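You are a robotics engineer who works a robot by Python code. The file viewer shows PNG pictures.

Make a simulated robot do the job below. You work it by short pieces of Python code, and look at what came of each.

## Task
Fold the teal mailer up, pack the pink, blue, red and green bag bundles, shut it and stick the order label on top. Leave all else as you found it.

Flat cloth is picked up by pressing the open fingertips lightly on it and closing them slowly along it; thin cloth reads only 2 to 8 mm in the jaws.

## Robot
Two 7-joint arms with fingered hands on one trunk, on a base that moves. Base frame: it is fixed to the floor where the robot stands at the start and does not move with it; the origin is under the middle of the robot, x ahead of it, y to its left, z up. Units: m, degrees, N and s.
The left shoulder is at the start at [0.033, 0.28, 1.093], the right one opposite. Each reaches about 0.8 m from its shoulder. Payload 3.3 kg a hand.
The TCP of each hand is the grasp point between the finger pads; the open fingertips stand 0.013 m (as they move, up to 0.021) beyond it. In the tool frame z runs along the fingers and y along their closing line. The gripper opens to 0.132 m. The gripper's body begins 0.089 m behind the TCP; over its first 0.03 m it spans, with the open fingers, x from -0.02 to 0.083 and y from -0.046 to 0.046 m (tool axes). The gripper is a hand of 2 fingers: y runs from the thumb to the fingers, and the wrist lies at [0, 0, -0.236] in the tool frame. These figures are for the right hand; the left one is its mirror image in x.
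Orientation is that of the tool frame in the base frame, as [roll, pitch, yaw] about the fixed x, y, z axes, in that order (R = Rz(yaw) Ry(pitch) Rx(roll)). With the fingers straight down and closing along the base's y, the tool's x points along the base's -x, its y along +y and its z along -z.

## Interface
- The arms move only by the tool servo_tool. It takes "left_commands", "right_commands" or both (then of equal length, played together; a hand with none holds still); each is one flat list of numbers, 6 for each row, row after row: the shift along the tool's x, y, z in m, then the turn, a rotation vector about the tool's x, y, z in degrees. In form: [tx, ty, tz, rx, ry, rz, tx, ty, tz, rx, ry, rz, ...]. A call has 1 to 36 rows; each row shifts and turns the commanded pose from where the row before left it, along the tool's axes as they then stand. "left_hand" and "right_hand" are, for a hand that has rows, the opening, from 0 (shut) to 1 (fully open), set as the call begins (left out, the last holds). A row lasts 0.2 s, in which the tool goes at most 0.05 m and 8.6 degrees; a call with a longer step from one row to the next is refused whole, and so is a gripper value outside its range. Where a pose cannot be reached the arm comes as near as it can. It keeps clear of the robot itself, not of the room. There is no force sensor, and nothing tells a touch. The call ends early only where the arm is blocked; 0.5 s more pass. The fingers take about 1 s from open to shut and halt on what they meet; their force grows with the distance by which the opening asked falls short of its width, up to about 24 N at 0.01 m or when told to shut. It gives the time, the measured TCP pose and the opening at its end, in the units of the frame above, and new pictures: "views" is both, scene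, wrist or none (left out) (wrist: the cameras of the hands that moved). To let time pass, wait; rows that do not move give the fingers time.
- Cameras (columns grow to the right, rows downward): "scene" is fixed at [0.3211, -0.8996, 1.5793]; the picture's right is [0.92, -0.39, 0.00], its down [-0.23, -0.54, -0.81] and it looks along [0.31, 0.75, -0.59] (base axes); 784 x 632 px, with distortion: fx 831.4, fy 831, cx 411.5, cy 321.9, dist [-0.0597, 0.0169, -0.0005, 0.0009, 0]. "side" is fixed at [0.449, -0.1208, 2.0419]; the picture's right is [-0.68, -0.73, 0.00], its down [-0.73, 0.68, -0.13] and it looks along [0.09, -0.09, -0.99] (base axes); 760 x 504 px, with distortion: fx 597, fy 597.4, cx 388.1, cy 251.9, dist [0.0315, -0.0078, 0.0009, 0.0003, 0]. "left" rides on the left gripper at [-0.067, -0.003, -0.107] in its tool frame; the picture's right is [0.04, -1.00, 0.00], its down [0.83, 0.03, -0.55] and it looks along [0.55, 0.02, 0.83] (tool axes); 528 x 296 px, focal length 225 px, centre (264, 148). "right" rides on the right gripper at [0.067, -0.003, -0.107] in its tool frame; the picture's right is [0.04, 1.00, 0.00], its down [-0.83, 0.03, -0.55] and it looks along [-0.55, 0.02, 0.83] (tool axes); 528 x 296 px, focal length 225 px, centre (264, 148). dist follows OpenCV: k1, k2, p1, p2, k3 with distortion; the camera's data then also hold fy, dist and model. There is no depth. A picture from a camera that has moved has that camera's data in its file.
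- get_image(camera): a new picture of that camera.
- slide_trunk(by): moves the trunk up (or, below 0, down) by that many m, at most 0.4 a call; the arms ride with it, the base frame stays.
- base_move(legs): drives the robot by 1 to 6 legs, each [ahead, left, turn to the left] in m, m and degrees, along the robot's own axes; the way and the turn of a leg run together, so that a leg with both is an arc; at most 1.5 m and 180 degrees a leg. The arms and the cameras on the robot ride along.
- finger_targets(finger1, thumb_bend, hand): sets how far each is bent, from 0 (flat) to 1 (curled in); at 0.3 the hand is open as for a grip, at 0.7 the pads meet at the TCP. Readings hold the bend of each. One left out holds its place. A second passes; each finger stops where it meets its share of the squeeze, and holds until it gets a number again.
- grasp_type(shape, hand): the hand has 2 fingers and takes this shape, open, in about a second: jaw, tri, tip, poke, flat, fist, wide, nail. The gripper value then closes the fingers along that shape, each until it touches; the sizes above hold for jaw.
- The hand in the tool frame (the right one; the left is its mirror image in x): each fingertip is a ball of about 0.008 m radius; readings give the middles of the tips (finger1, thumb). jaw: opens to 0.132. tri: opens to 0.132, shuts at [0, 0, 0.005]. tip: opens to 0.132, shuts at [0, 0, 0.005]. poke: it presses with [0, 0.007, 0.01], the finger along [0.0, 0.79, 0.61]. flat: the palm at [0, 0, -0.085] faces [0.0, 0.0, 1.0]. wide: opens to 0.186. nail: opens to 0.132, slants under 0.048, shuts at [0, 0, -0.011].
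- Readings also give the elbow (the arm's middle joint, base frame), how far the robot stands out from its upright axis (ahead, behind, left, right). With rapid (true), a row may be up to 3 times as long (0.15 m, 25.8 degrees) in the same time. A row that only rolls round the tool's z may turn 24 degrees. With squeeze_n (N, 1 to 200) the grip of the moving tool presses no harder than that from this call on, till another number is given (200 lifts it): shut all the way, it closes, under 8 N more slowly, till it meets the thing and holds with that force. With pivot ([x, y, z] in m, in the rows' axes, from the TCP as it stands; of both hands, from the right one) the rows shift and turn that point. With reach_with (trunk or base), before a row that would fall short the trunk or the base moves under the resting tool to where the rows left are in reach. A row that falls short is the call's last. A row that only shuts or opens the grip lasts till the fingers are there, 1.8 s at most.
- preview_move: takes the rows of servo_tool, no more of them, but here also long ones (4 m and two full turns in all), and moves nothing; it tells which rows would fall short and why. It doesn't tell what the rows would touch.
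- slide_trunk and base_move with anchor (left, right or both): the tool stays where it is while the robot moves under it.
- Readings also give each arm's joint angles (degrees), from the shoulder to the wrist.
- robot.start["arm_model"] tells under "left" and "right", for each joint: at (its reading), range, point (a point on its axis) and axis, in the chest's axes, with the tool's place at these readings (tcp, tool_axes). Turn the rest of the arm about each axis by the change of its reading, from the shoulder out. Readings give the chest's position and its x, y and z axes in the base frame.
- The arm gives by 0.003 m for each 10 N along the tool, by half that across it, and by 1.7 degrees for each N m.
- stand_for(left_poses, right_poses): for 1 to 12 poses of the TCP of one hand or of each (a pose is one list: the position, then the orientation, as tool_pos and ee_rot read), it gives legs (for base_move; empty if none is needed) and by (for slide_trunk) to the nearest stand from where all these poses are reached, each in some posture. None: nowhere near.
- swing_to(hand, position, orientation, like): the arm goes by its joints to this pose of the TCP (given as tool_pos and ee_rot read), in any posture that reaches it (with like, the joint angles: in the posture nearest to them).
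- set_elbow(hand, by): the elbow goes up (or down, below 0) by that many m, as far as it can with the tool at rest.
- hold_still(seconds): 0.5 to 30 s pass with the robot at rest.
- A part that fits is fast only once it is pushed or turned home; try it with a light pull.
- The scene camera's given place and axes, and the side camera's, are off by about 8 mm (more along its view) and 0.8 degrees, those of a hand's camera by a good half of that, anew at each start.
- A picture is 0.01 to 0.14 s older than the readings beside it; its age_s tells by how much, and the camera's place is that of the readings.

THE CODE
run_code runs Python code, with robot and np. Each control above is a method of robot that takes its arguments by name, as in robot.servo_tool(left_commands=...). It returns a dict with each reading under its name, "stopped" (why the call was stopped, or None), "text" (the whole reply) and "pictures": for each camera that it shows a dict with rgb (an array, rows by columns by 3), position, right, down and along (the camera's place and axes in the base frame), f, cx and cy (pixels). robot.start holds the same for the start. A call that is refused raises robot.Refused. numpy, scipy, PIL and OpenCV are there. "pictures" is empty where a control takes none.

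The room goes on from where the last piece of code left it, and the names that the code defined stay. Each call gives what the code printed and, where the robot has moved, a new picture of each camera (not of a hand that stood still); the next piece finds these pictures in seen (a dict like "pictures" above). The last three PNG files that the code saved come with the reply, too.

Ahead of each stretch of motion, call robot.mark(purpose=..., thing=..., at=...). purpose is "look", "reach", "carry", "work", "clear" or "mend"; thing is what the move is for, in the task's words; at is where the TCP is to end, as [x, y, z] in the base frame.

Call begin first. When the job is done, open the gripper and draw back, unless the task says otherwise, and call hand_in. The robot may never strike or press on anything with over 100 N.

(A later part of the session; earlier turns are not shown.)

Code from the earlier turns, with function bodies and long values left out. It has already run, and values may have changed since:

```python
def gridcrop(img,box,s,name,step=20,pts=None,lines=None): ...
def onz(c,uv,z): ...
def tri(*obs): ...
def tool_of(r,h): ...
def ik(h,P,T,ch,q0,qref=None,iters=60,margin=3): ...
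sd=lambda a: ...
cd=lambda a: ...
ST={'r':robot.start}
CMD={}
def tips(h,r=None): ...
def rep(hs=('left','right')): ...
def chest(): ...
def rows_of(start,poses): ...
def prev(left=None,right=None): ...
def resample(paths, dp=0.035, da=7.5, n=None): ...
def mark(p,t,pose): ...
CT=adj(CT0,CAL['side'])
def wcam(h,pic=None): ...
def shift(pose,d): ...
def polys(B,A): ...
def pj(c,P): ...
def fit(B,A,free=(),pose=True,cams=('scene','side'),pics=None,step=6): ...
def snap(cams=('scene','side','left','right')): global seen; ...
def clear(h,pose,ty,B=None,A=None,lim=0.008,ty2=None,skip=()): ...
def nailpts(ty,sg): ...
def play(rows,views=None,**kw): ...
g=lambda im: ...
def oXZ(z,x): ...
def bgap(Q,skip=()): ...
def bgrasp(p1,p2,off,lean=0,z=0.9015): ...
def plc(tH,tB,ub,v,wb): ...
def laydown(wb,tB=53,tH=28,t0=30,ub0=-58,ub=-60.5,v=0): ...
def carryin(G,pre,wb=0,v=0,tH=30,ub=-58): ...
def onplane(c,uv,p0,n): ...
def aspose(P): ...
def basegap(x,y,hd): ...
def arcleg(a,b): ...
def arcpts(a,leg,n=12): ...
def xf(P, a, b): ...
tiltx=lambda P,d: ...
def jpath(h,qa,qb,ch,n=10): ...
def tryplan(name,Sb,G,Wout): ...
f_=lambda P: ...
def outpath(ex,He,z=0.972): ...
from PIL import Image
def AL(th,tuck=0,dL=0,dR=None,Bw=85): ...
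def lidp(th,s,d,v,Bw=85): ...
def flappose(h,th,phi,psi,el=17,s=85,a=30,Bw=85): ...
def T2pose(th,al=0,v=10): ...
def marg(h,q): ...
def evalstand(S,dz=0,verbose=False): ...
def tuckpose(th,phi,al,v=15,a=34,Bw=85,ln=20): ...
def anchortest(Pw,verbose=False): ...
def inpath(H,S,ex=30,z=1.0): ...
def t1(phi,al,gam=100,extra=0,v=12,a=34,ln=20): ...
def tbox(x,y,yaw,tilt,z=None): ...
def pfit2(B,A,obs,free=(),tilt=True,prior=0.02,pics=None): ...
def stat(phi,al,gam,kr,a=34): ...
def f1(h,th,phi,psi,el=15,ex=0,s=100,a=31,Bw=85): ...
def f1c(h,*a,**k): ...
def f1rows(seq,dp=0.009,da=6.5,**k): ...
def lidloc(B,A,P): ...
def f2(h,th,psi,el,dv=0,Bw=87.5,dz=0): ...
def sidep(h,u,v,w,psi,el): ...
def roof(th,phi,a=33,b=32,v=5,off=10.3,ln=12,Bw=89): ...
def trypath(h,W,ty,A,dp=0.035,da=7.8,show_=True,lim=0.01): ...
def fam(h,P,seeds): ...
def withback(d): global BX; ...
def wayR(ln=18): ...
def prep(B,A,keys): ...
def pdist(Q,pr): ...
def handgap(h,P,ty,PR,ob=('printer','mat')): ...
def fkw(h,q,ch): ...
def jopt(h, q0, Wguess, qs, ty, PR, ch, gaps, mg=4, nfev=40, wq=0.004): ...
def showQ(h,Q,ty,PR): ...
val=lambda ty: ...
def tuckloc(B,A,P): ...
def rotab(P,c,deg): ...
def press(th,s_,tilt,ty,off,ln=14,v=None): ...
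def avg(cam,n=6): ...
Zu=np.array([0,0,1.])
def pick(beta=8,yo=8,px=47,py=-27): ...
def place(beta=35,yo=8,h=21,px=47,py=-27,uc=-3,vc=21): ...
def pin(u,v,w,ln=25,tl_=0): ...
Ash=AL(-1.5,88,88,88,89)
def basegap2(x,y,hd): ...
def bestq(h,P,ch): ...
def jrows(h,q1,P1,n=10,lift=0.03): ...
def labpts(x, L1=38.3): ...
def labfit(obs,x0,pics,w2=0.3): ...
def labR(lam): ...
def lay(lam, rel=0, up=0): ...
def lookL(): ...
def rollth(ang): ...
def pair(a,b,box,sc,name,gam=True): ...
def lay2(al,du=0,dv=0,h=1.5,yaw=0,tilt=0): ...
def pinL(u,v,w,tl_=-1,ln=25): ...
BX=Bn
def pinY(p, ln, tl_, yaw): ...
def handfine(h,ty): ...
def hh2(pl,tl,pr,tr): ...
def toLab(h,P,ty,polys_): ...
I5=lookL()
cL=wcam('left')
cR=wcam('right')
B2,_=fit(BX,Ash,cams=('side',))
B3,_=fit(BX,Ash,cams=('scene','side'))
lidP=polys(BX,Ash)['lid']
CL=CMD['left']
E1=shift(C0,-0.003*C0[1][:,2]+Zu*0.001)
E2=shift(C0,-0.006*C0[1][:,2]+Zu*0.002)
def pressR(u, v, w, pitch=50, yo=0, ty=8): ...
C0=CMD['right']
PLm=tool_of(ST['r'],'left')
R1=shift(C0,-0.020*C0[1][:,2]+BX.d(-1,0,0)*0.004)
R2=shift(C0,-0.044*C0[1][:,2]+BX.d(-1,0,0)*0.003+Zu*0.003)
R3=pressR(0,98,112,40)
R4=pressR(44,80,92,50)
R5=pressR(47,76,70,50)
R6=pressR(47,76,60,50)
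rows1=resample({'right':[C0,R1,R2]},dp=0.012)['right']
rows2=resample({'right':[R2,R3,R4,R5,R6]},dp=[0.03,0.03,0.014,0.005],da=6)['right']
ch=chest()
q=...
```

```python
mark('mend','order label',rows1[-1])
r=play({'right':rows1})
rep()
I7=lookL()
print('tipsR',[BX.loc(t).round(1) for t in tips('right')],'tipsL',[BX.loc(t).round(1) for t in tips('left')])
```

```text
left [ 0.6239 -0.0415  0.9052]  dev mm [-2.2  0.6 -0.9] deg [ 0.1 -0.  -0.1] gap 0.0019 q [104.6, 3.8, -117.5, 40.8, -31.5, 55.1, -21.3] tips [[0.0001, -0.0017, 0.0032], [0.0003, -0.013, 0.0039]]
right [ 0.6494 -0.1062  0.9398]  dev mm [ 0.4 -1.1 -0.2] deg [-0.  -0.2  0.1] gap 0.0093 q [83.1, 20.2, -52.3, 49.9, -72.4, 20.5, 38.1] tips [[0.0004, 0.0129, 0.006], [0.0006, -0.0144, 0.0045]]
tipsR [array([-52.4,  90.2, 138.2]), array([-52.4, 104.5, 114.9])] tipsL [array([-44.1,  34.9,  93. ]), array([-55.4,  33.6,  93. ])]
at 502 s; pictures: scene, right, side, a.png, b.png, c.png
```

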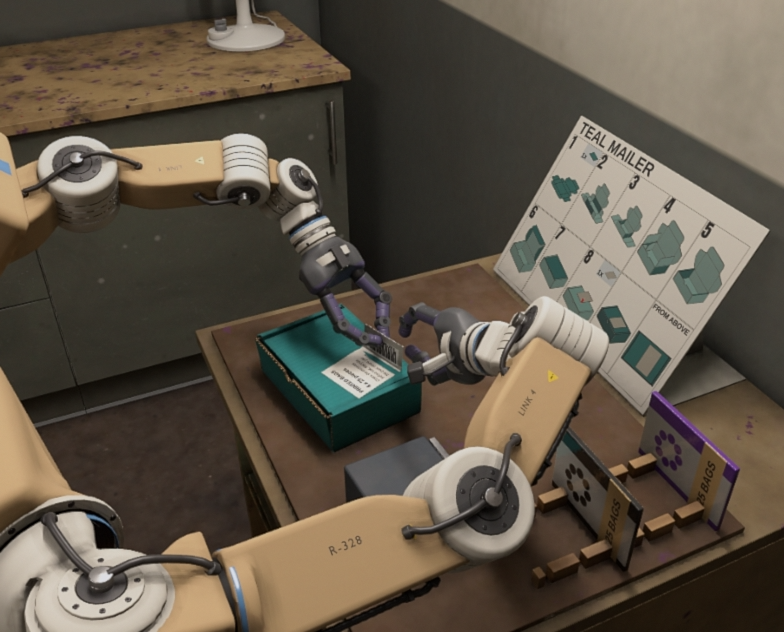

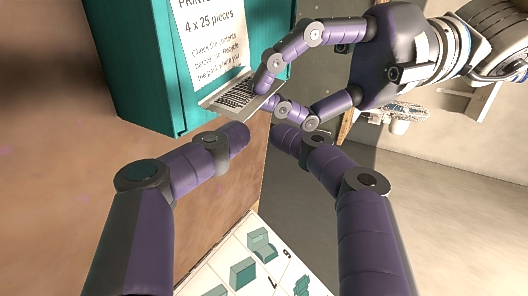

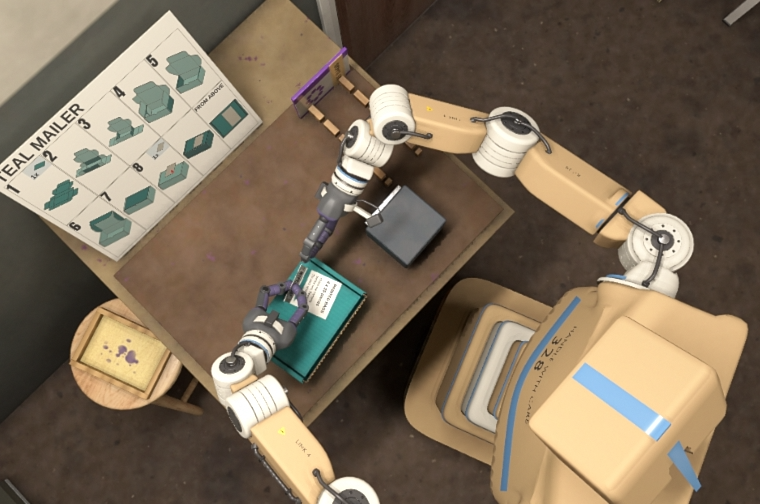

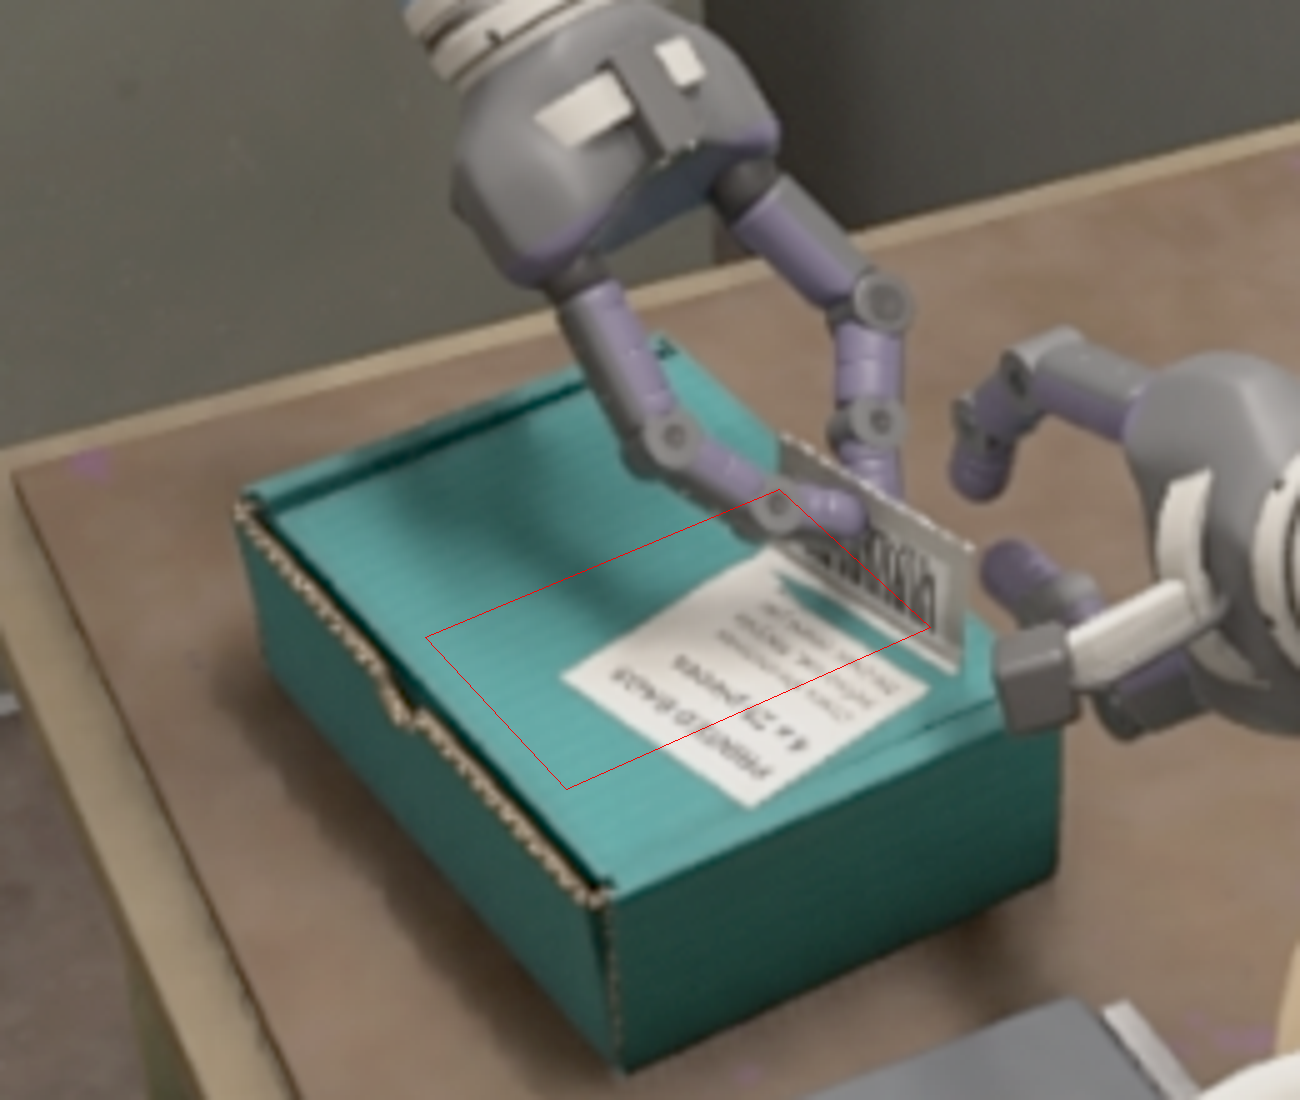

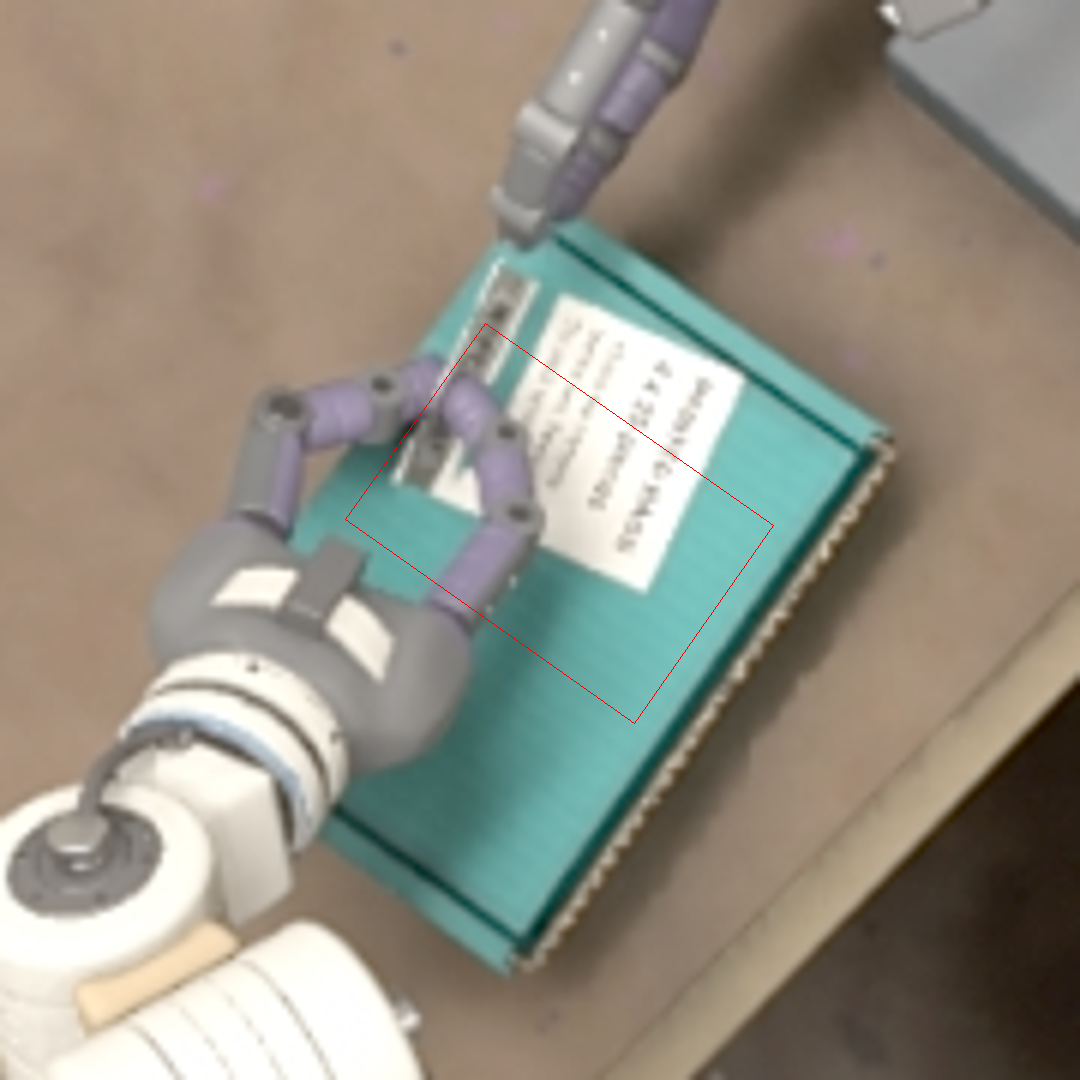

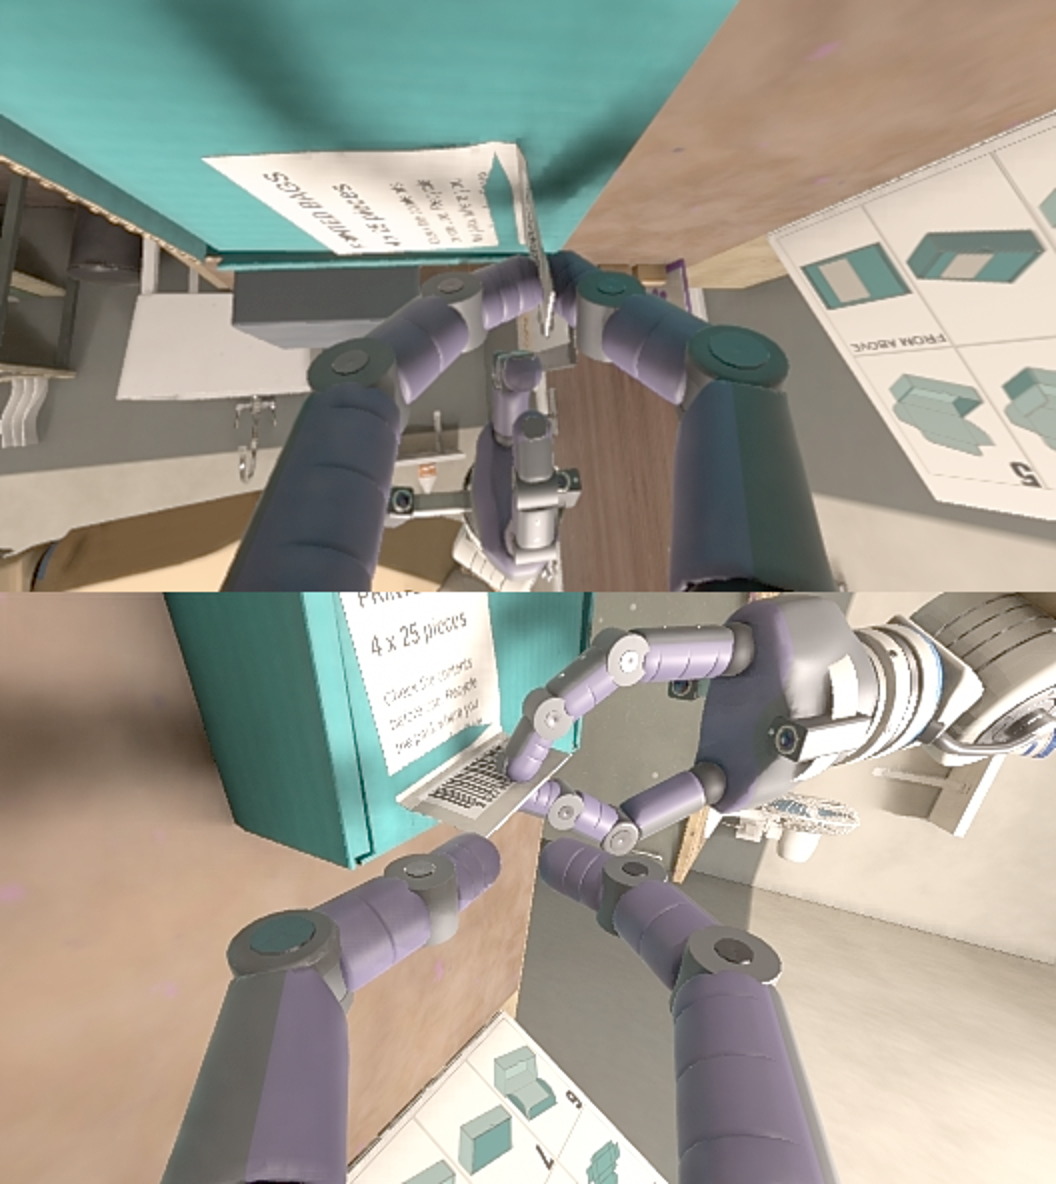

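```python
R6=pressR(47,76,59.5,50)
rows2=resample({'right':[CMD['right'],R3,R4,R5,R6]},dp=[0.03,0.03,0.014,0.005],da=6)['right']
r=robot.preview_move(right_commands=rows_of(CMD['right'],rows2));print(r['text'].split('\n')[0])
assert 'every row' in r['text']
mark('mend','teal mailer',rows2[-1])
r=play({'right':rows2},right_hand=0.01)
rep()
I8=lookL()
pR,TR=tool_of(ST['r'],'right')
print('tipsR',[BX.loc(t).round(1) for t in tips('right')],'tipsL',[BX.loc(t).round(1) for t in tips('left')])
gridcrop(g(I8[0]),(305,310,420,410),10,'/tmp/a.png',step=20)
gridcrop(I8[1],(270,255,355,330),12,'/tmp/b.png',step=20)
```

```text
every row is in reach
left [ 0.6262 -0.0421  0.9054]  dev mm [ 0.1 -0.  -0.7] deg [ 0.1 -0.  -0.1] gap 0.0019 q [104.0, 3.5, -117.7, 40.3, -31.2, 55.2, -21.4] tips [[0.0001, -0.0017, 0.0032], [0.0003, -0.013, 0.0039]]
right [ 0.5474 -0.1071  0.8903]  dev mm [ 0.7 -2.   0.2] deg [0.1 0.1 0.1] gap 0.0 q [88.6, 23.5, -72.6, 88.4, -66.4, 4.9, 76.0] tips [[-0.0004, 0.0052, 0.005], [0.0007, -0.006, 0.0046]]
tipsR [array([46.4, 73.5, 79.7]), array([47.5, 82.3, 72.8])] tipsL [array([-46.3,  36. ,  93.2]), array([-57.5,  34.7,  93.2])]
at 504 s; pictures: scene, right, side, c.png, a.png, b.png
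```

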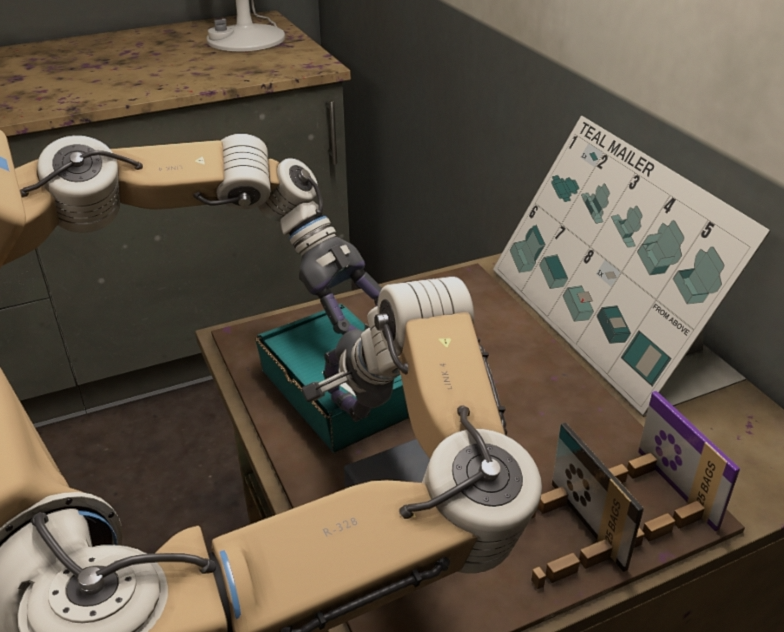

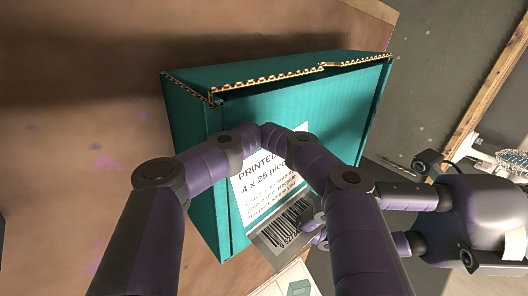

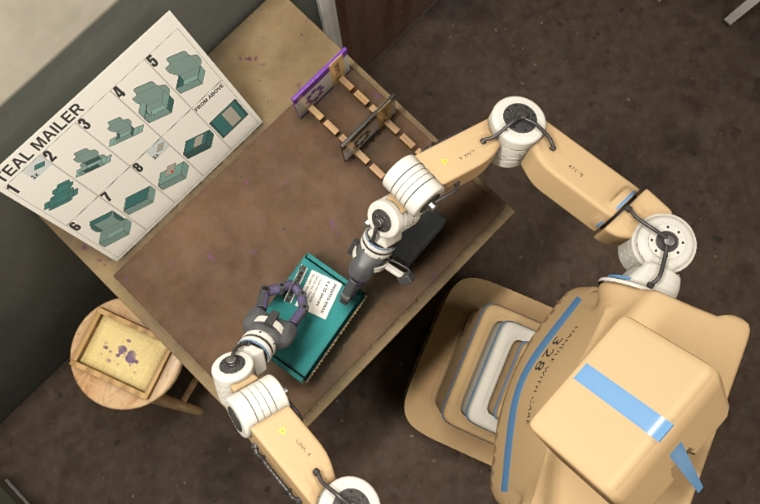

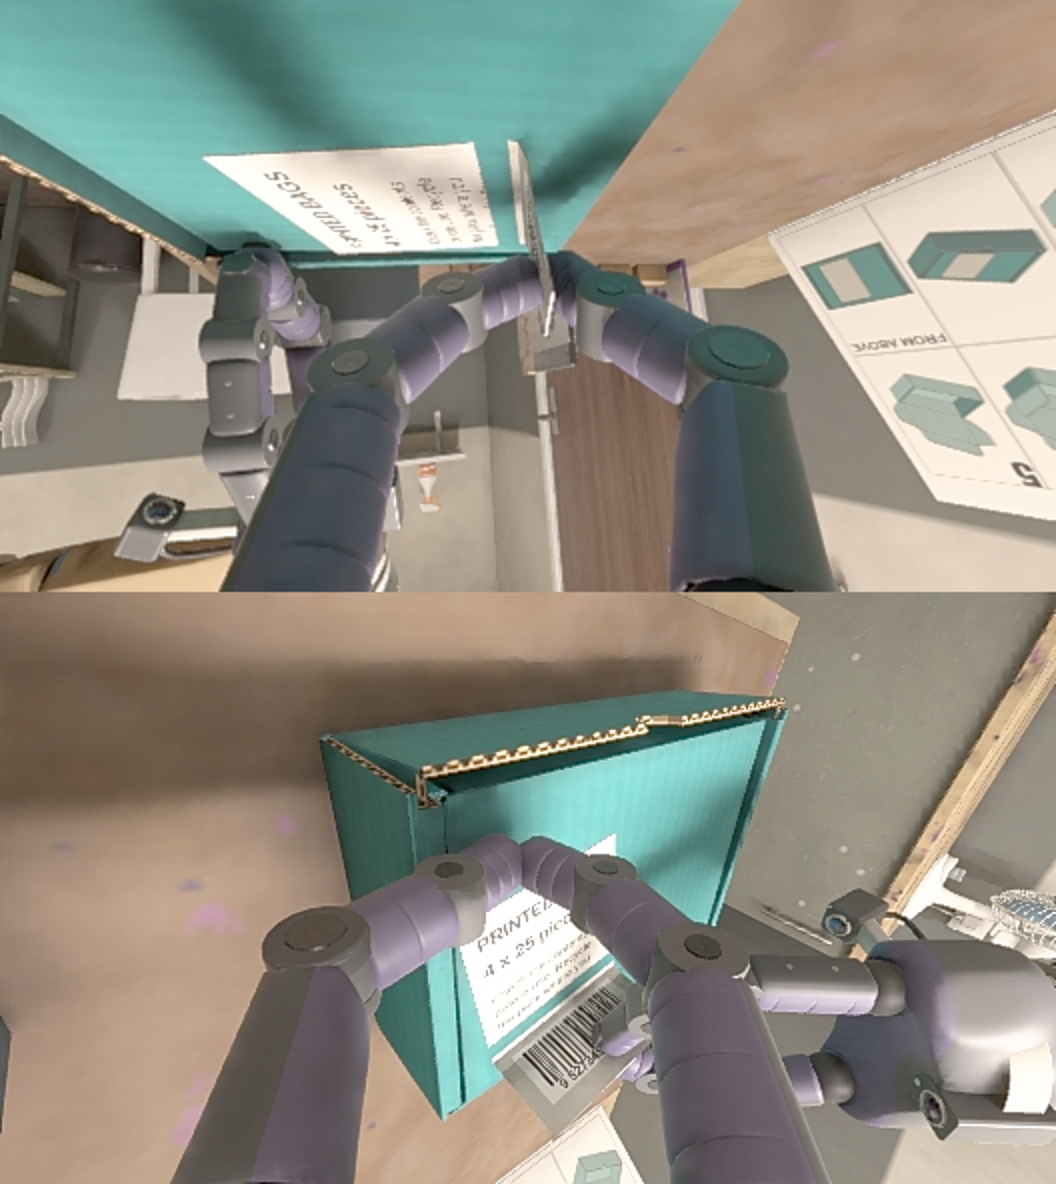

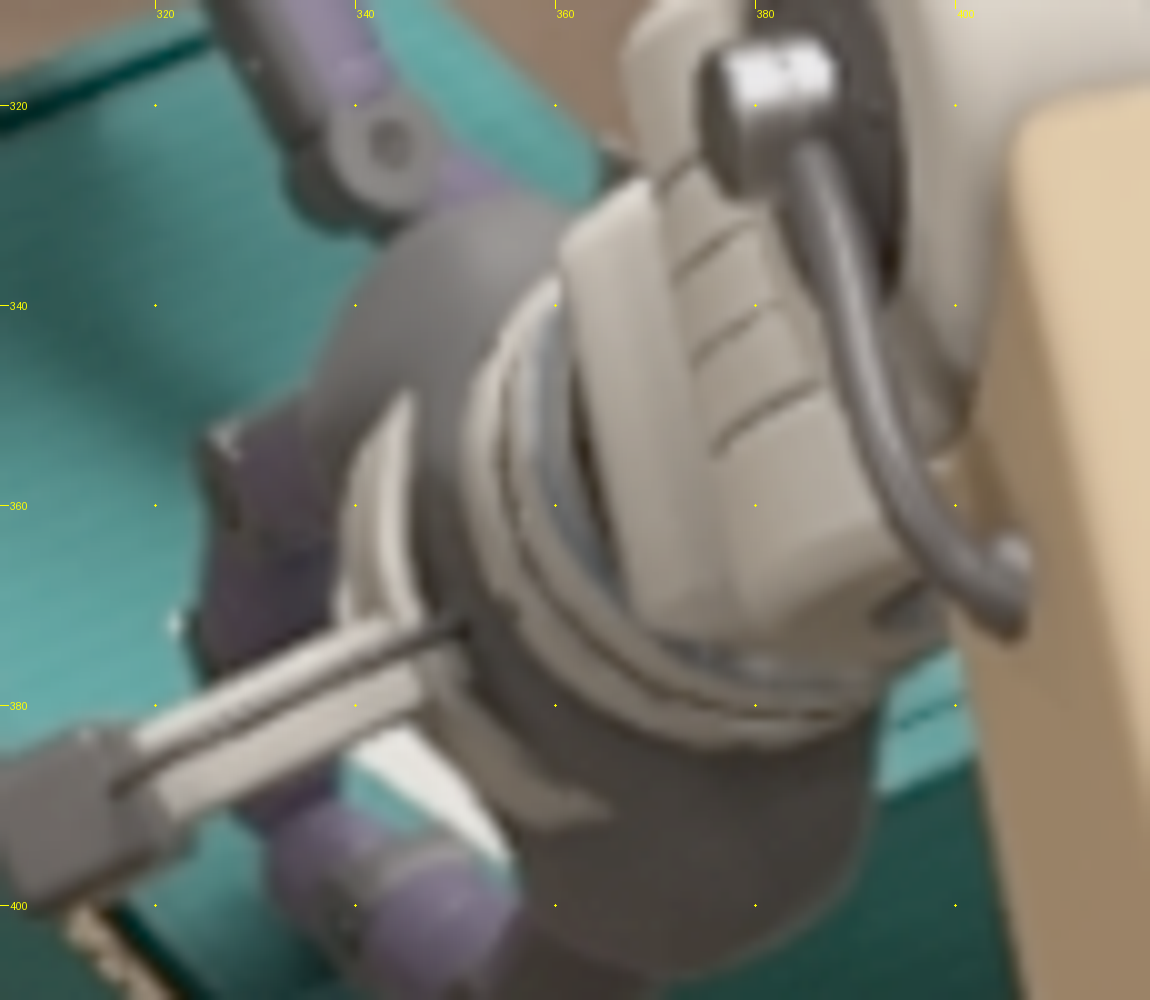

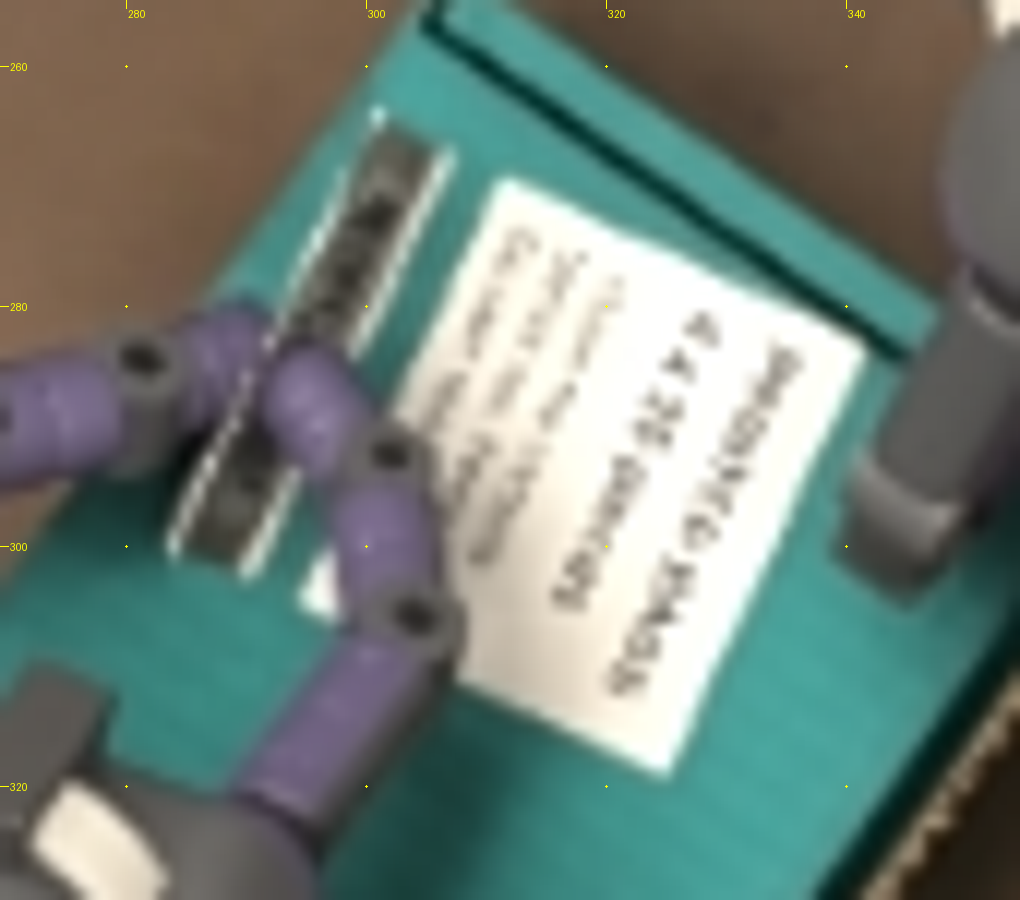

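```python
s=snap();cL=wcam('left');cR=wcam('right')
gridcrop(g(I8[2]),(90,60,300,180),6.2,'/tmp/a.png',step=20)
gridcrop(g(I8[3]),(190,45,410,285),4.6,'/tmp/b.png',step=20)
pair(I5[1],I8[1],(275,245,375,345),6.5,'/tmp/_c.png',True);Image.open('/tmp/_c.png').save('/tmp/c.png')
```

```text
at 504 s; pictures: _t.png, _c.png, c.png
```

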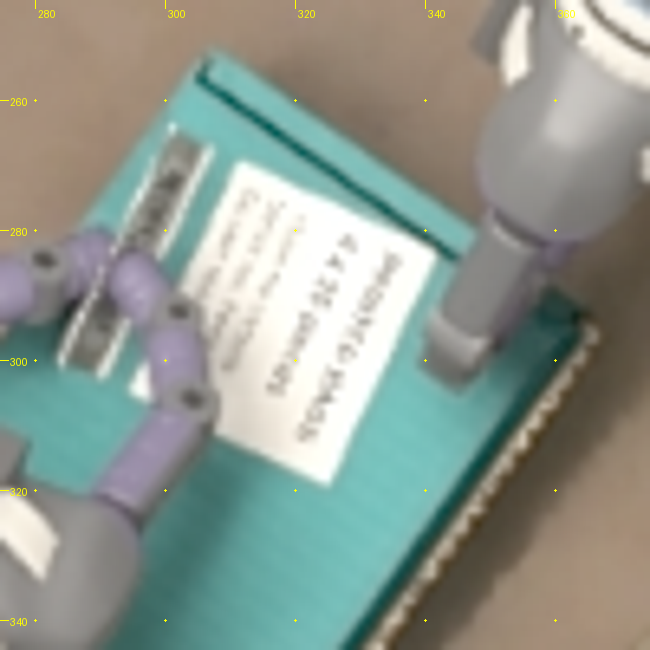

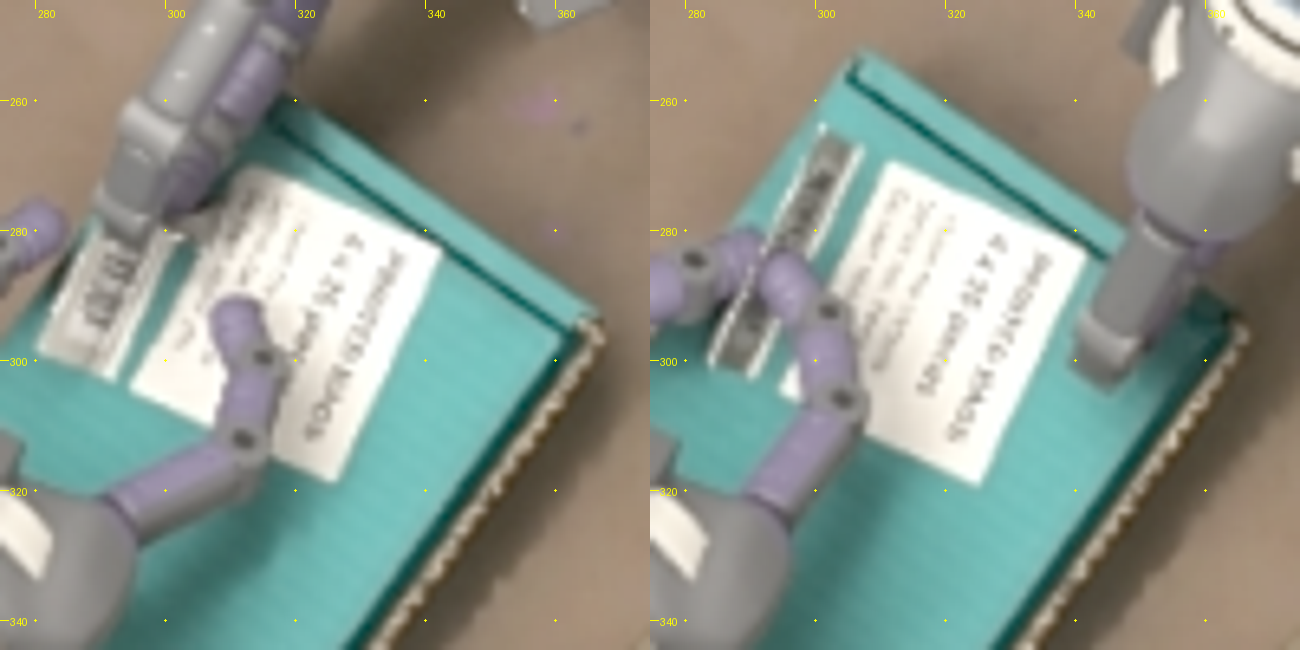

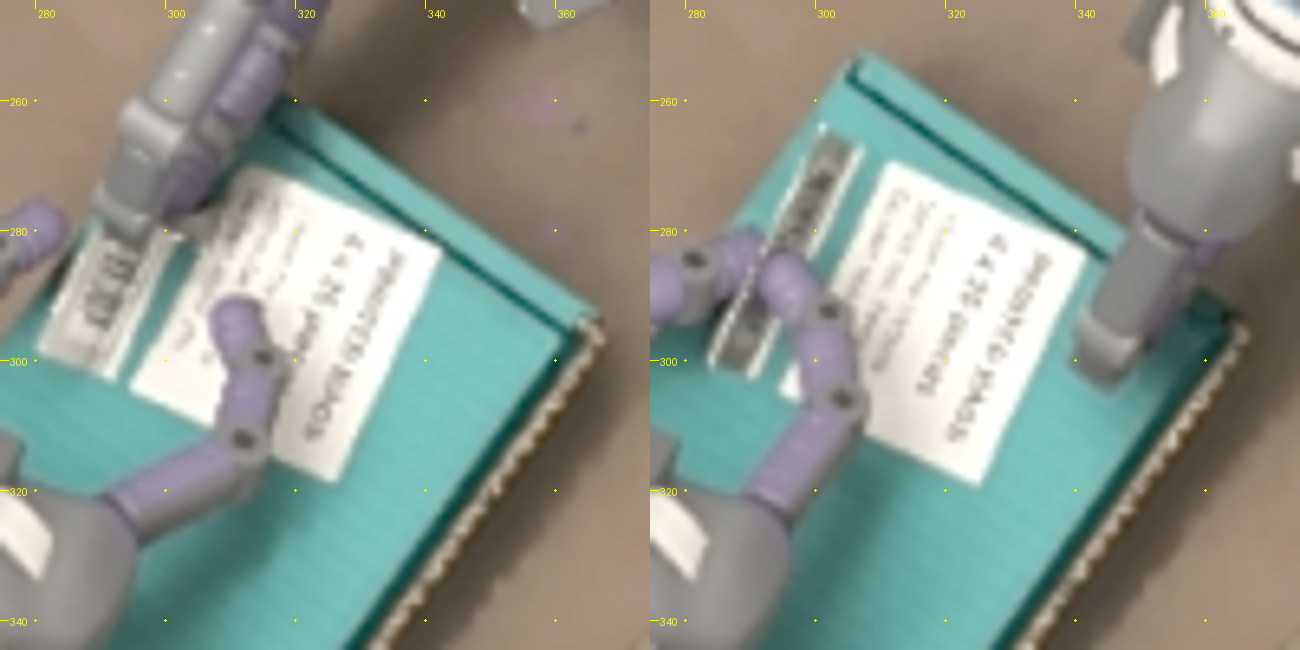

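```python
gridcrop(g(I8[2]),(90,60,300,180),6.2,'/tmp/a.png',step=20)
gridcrop(g(I8[3]),(190,45,410,285),4.6,'/tmp/b.png',step=20)
```

```text
at 504 s; pictures: a.png, b.png
```

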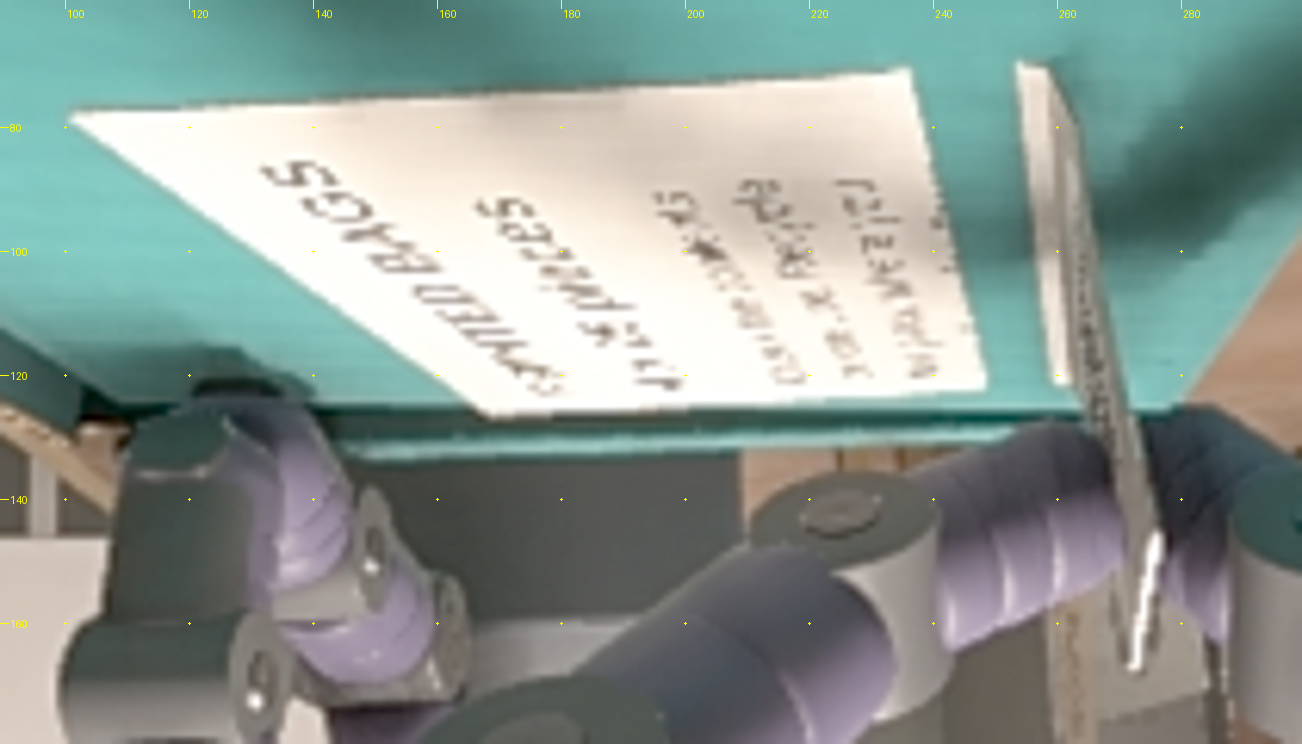

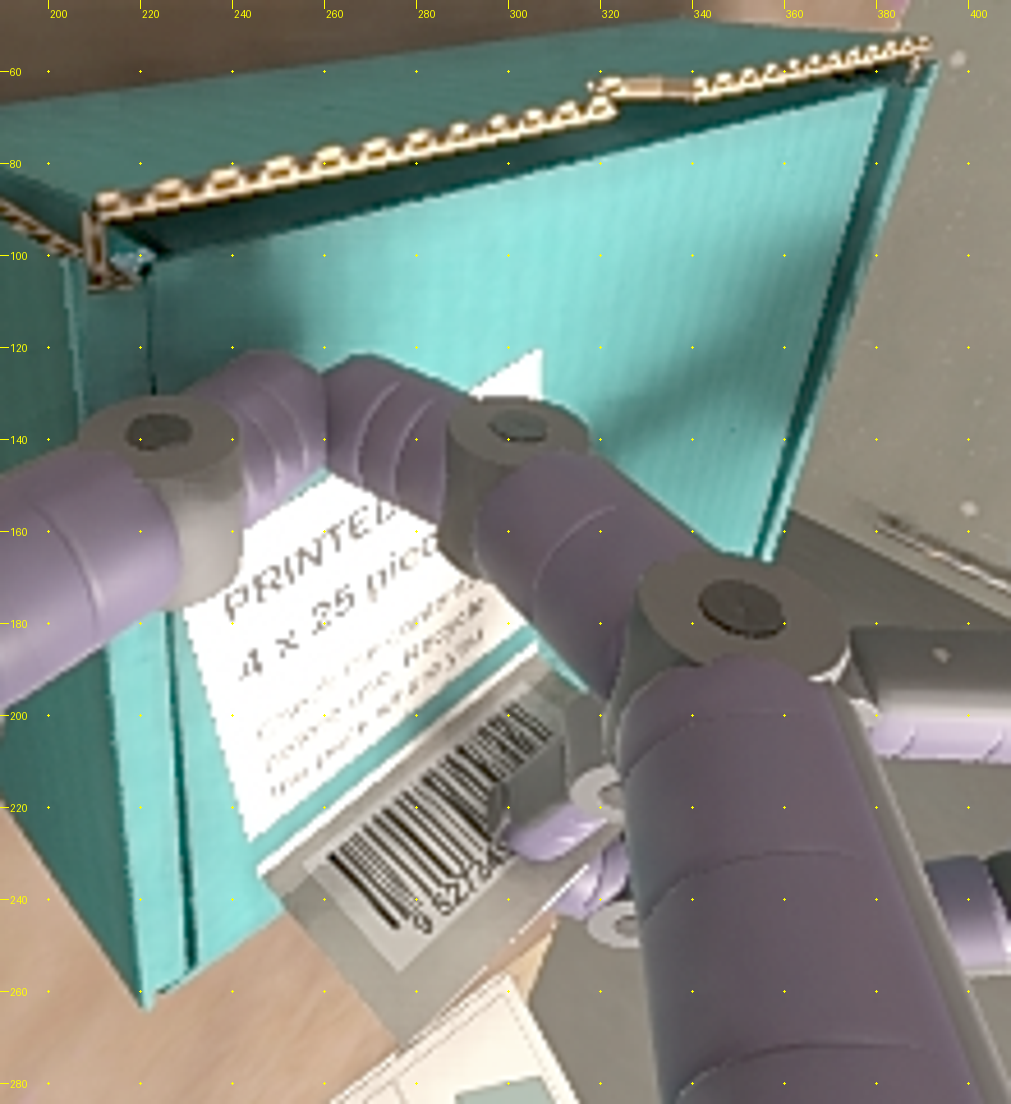

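```python
pts={'NL':[(cL,(100.3,78.2)),(cR,(307.3,120.3)),(CT,(325.3,319.3))],'NR':[(cL,(168.3,126.8)),(CT,(342,283.3))],
'FL':[(cL,(276,145)),(CT,(283.8,300.8))],'FR':[(cL,(272.5,167.5)),(cR,(275.5,274)),(CT,(301,264))],
'1R':[(cL,(260.5,121.3)),(cR,(245.7,234.7)),(CT,(307.3,266.8))],'1L':[(cL,(254,69.7)),(cR,(306.5,184)),(CT,(290.3,302.3))],
'lid BR':[(cL,(279,125)),(cR,(231.5,255)),(CT,(304.6,257.6))]}
Q={}
for k,o in pts.items():
    Q[k],e=tri(*o);print(k,BX.loc(Q[k]).round(1),'err %.1f'%(e*1000))
zz=lambda w:BX.p(0,0,w)[2]
print('lid FR',BX.loc(onz(cR,(224.5,101),zz(61.5))).round(1),'lid FL',BX.loc(onz(cR,(381.5,63.5),zz(61.5))).round(1))
for k in ('NL','NR'): print(k,'side only',BX.loc(onz(CT,pts[k][-1][1],zz(60))).round(1))
gridcrop(g(I8[1]),(235,245,380,390),8,'/tmp/a.png',step=10)
print('pinch',BX.loc(tips('left').mean(0)).round(1))
```

```text
NL [33.9 16.7 63.5] err 1.6
NR [21.2 91.9 64. ] err 0.3
FL [-45.9   1.9 102.5] err 0.5
FR [-59.4  78.3 103.7] err 1.8
1R [-52.7  79.5  66.2] err 0.9
1L [-39.3   4.   66.3] err 0.6
lid BR [-69.4  92.4  65.1] err 1.8
lid FR [65.9 90.1 61.5] lid FL [ 64.5 -95.9  61.5]
NL side only [34.9 16.3 60. ]
NR side only [21.1 91.9 60. ]
pinch [-51.9  35.4  93.2]
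at 504 s; pictures: a.png
```

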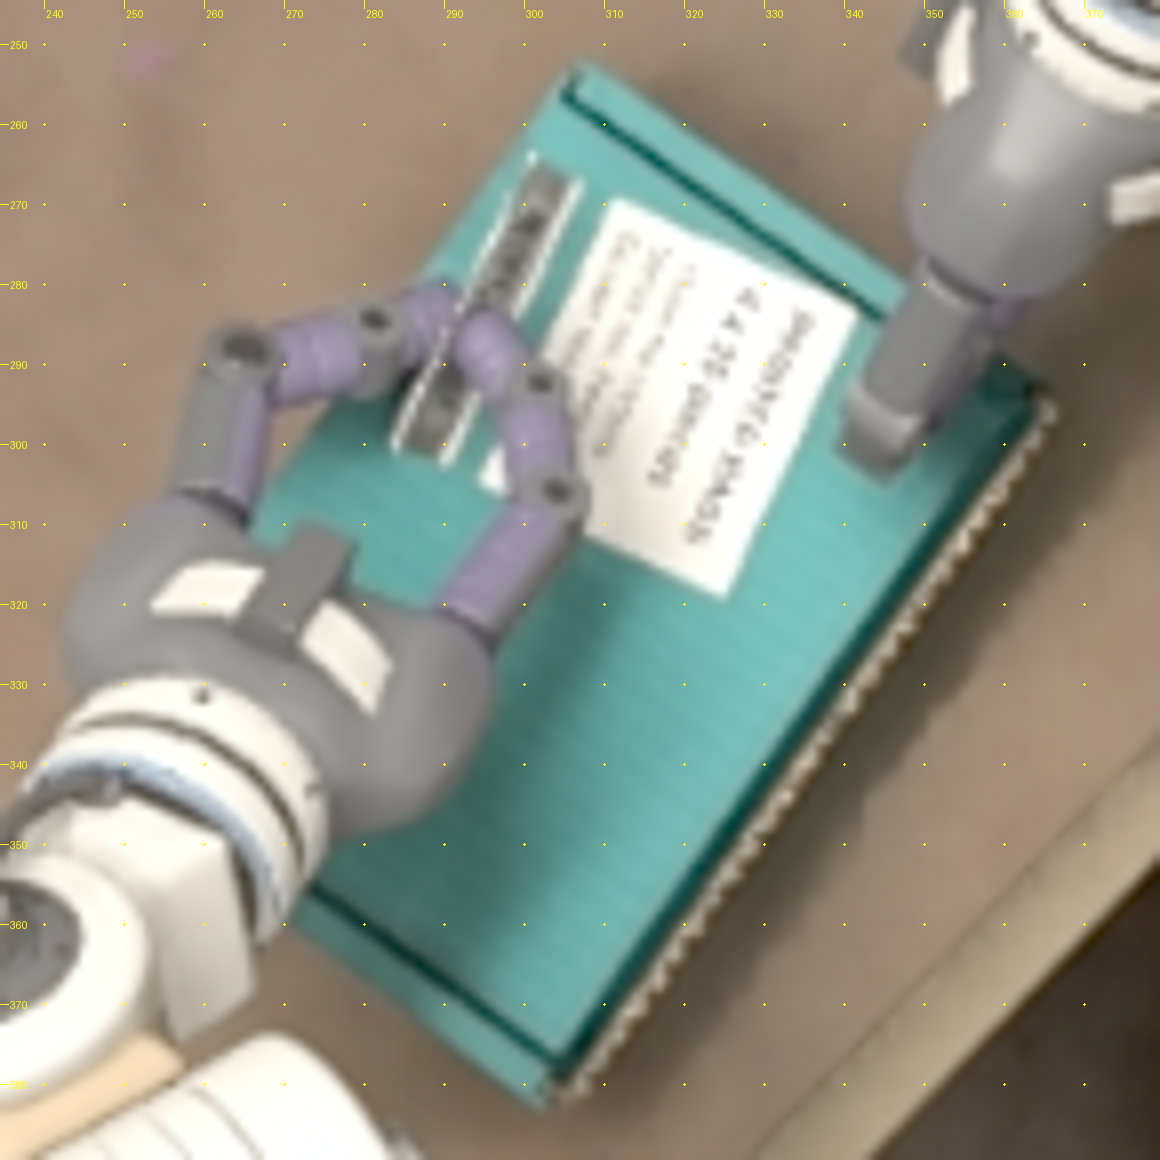

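```python
PL0=tool_of(ST['r'],'left')
def labframe(H,yaw,phi):
    # frame at the middle of the far row's hinge: columns a (down the far row), b (to the right), n
    a0=BX.d(cd(yaw),sd(yaw),0);b0=BX.d(-sd(yaw),cd(yaw),0);a=a0*cd(phi)-Zu*sd(phi)
    return BX.p(*H),np.column_stack([a,b0,np.cross(a,b0)])
H0=np.array([-48.1,41.2,65.0]);F0=labframe(H0,9.8,83)
relp=F0[1].T@(PL0[0]-F0[0]);relR=F0[1].T@PL0[1]
def Lpose(H,yaw,phi,cor=np.zeros(3)):
    p,R_=labframe(H,yaw,phi);return (p+R_@relp+cor,R_@relR)
def hinge1(N,yaw,mu,nu,ex=0):
    a=np.array([cd(yaw),sd(yaw),0]);up=np.array([0,0,1.])
    return np.array(N)+(38.35+ex)*(-a*cd(mu)+up*sd(mu))+38.35*(-a*cd(nu)+up*sd(nu))
N0=np.array([27.5,54.3,64.3]);N1=np.array([55.5,18.3,63.0])
ch=chest();qL=np.array(ST['r']['left_joint angles']);PRm=tool_of(ST['r'],'right')
def test(nm,H,yaw,phis):
    out=[]
    for phi in phis:
        P=Lpose(H,yaw,phi);q,e,_=ik('left',*P,ch,qL,iters=60);out.append('%d: e%.0f q4 %.0f q6 %.0f'%(phi,e*1000,q[3],q[5]))
    print(nm,H.round(0),out,hh2(P,6,PRm,6))
test('now',H0,9.8,(83,))
test('mu60',hinge1(N0,9.8,60,0),9.8,(70,76,83))
test('up',hinge1(N0,9.8,72,72)+[0,0,12],9.8,(60,66,72,83))
test('touch',hinge1(N1,-0.7,76,76),-0.7,(60,66,72,83))
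test('45',hinge1(N1,-0.7,45,45),-0.7,(66,72,78,83))
test('20',hinge1(N1,-0.7,20,20),-0.7,(72,78,83,88))
test('flat',hinge1(N1,-0.7,1,1),-0.7,(72,78,83,88))
```

```text
now [-48.  41.  65.] ['83: e0 q4 35 q6 56'] fmid/fmid 64.3
mu60 [-29.  45.  98.] ['70: e1 q4 12 q6 85', '76: e0 q4 34 q6 67', '83: e0 q4 45 q6 49'] fmid/fmid 53.1
up [  4.  50. 149.] ['60: e4 q4 8 q6 97', '66: e0 q4 35 q6 78', '72: e0 q4 43 q6 66', '83: e0 q4 62 q6 42'] fnail/fmid 39.1
touch [ 37.  19. 137.] ['60: e2 q4 8 q6 105', '66: e0 q4 38 q6 86', '72: e0 q4 45 q6 76', '83: e0 q4 62 q6 53'] fnail/fmid 47.1
45 [  1.  19. 117.] ['66: e21 q4 23 q6 92', '72: e0 q4 23 q6 88', '78: e0 q4 38 q6 75', '83: e0 q4 45 q6 64'] fnail/fmid 51.2
20 [-17.  19.  89.] ['72: e18 q4 23 q6 86', '78: e0 q4 28 q6 80', '83: e0 q4 37 q6 69', '88: e0 q4 44 q6 57'] fnail/fmid 61.1
flat [-21.  19.  64.] ['72: e21 q4 8 q6 92', '78: e0 q4 20 q6 82', '83: e0 q4 34 q6 69', '88: e0 q4 41 q6 57'] fnail/fnail 58.8
at 504 s; pictures: none, as the robot has not moved
```

```python
corP=CMD['left'][0]-PL0[0];print(corP)
def Lp(N,yaw,mu,nu,phi,ex=0,up=0): return Lpose(hinge1(N,yaw,mu,nu,ex)+[0,0,up],yaw,phi,corP)
print('start err',((Lp(N0,9.8,1,0,83)[0]-CMD['left'][0])*1000).round(1))
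rowsL=[CMD['left']]+[Lp(N0,9.8,mu,0,83-mu*0.06,ex=0.6) for mu in (8,19,32,45)]
R7=pressR(47,76,56.5,50)
r=robot.preview_move(left_commands=rows_of(CMD['left'],rowsL),right_commands=rows_of(CMD['right'],[R7]*len(rowsL)));print(r['text'].split('\n')[0])
assert 'every row' in r['text']
mark('mend','order label',rowsL[-1])
r=play({'left':rowsL,'right':[R7]*len(rowsL)})
rep()
I9=lookL()
gridcrop(g(I9[3]),(170,45,430,296),4.4,'/tmp/a.png',step=20)
```

```text
[-0.0001  0.      0.0007]
start err [-0.  -0.1 -0. ]
every row is in reach
left [ 0.6155 -0.0456  0.9308]  dev mm [-1.9  0.1 -2.3] deg [-0.  -0.2  0.1] gap 0.002 q [107.1, 3.9, -117.0, 41.4, -33.9, 58.1, -19.3] tips [[0.0001, -0.0017, 0.0032], [0.0003, -0.013, 0.0039]]
right [ 0.5468 -0.106   0.8882]  dev mm [ 0.1 -0.9  1.1] deg [0.1 0.  0.1] gap 0.0 q [88.4, 23.3, -72.8, 88.1, -66.1, 4.8, 75.7] tips [[-0.0004, 0.0052, 0.005], [0.0004, -0.0066, 0.0032]]
at 506 s; pictures: scene, left, side, b.png, c.png, a.png
```

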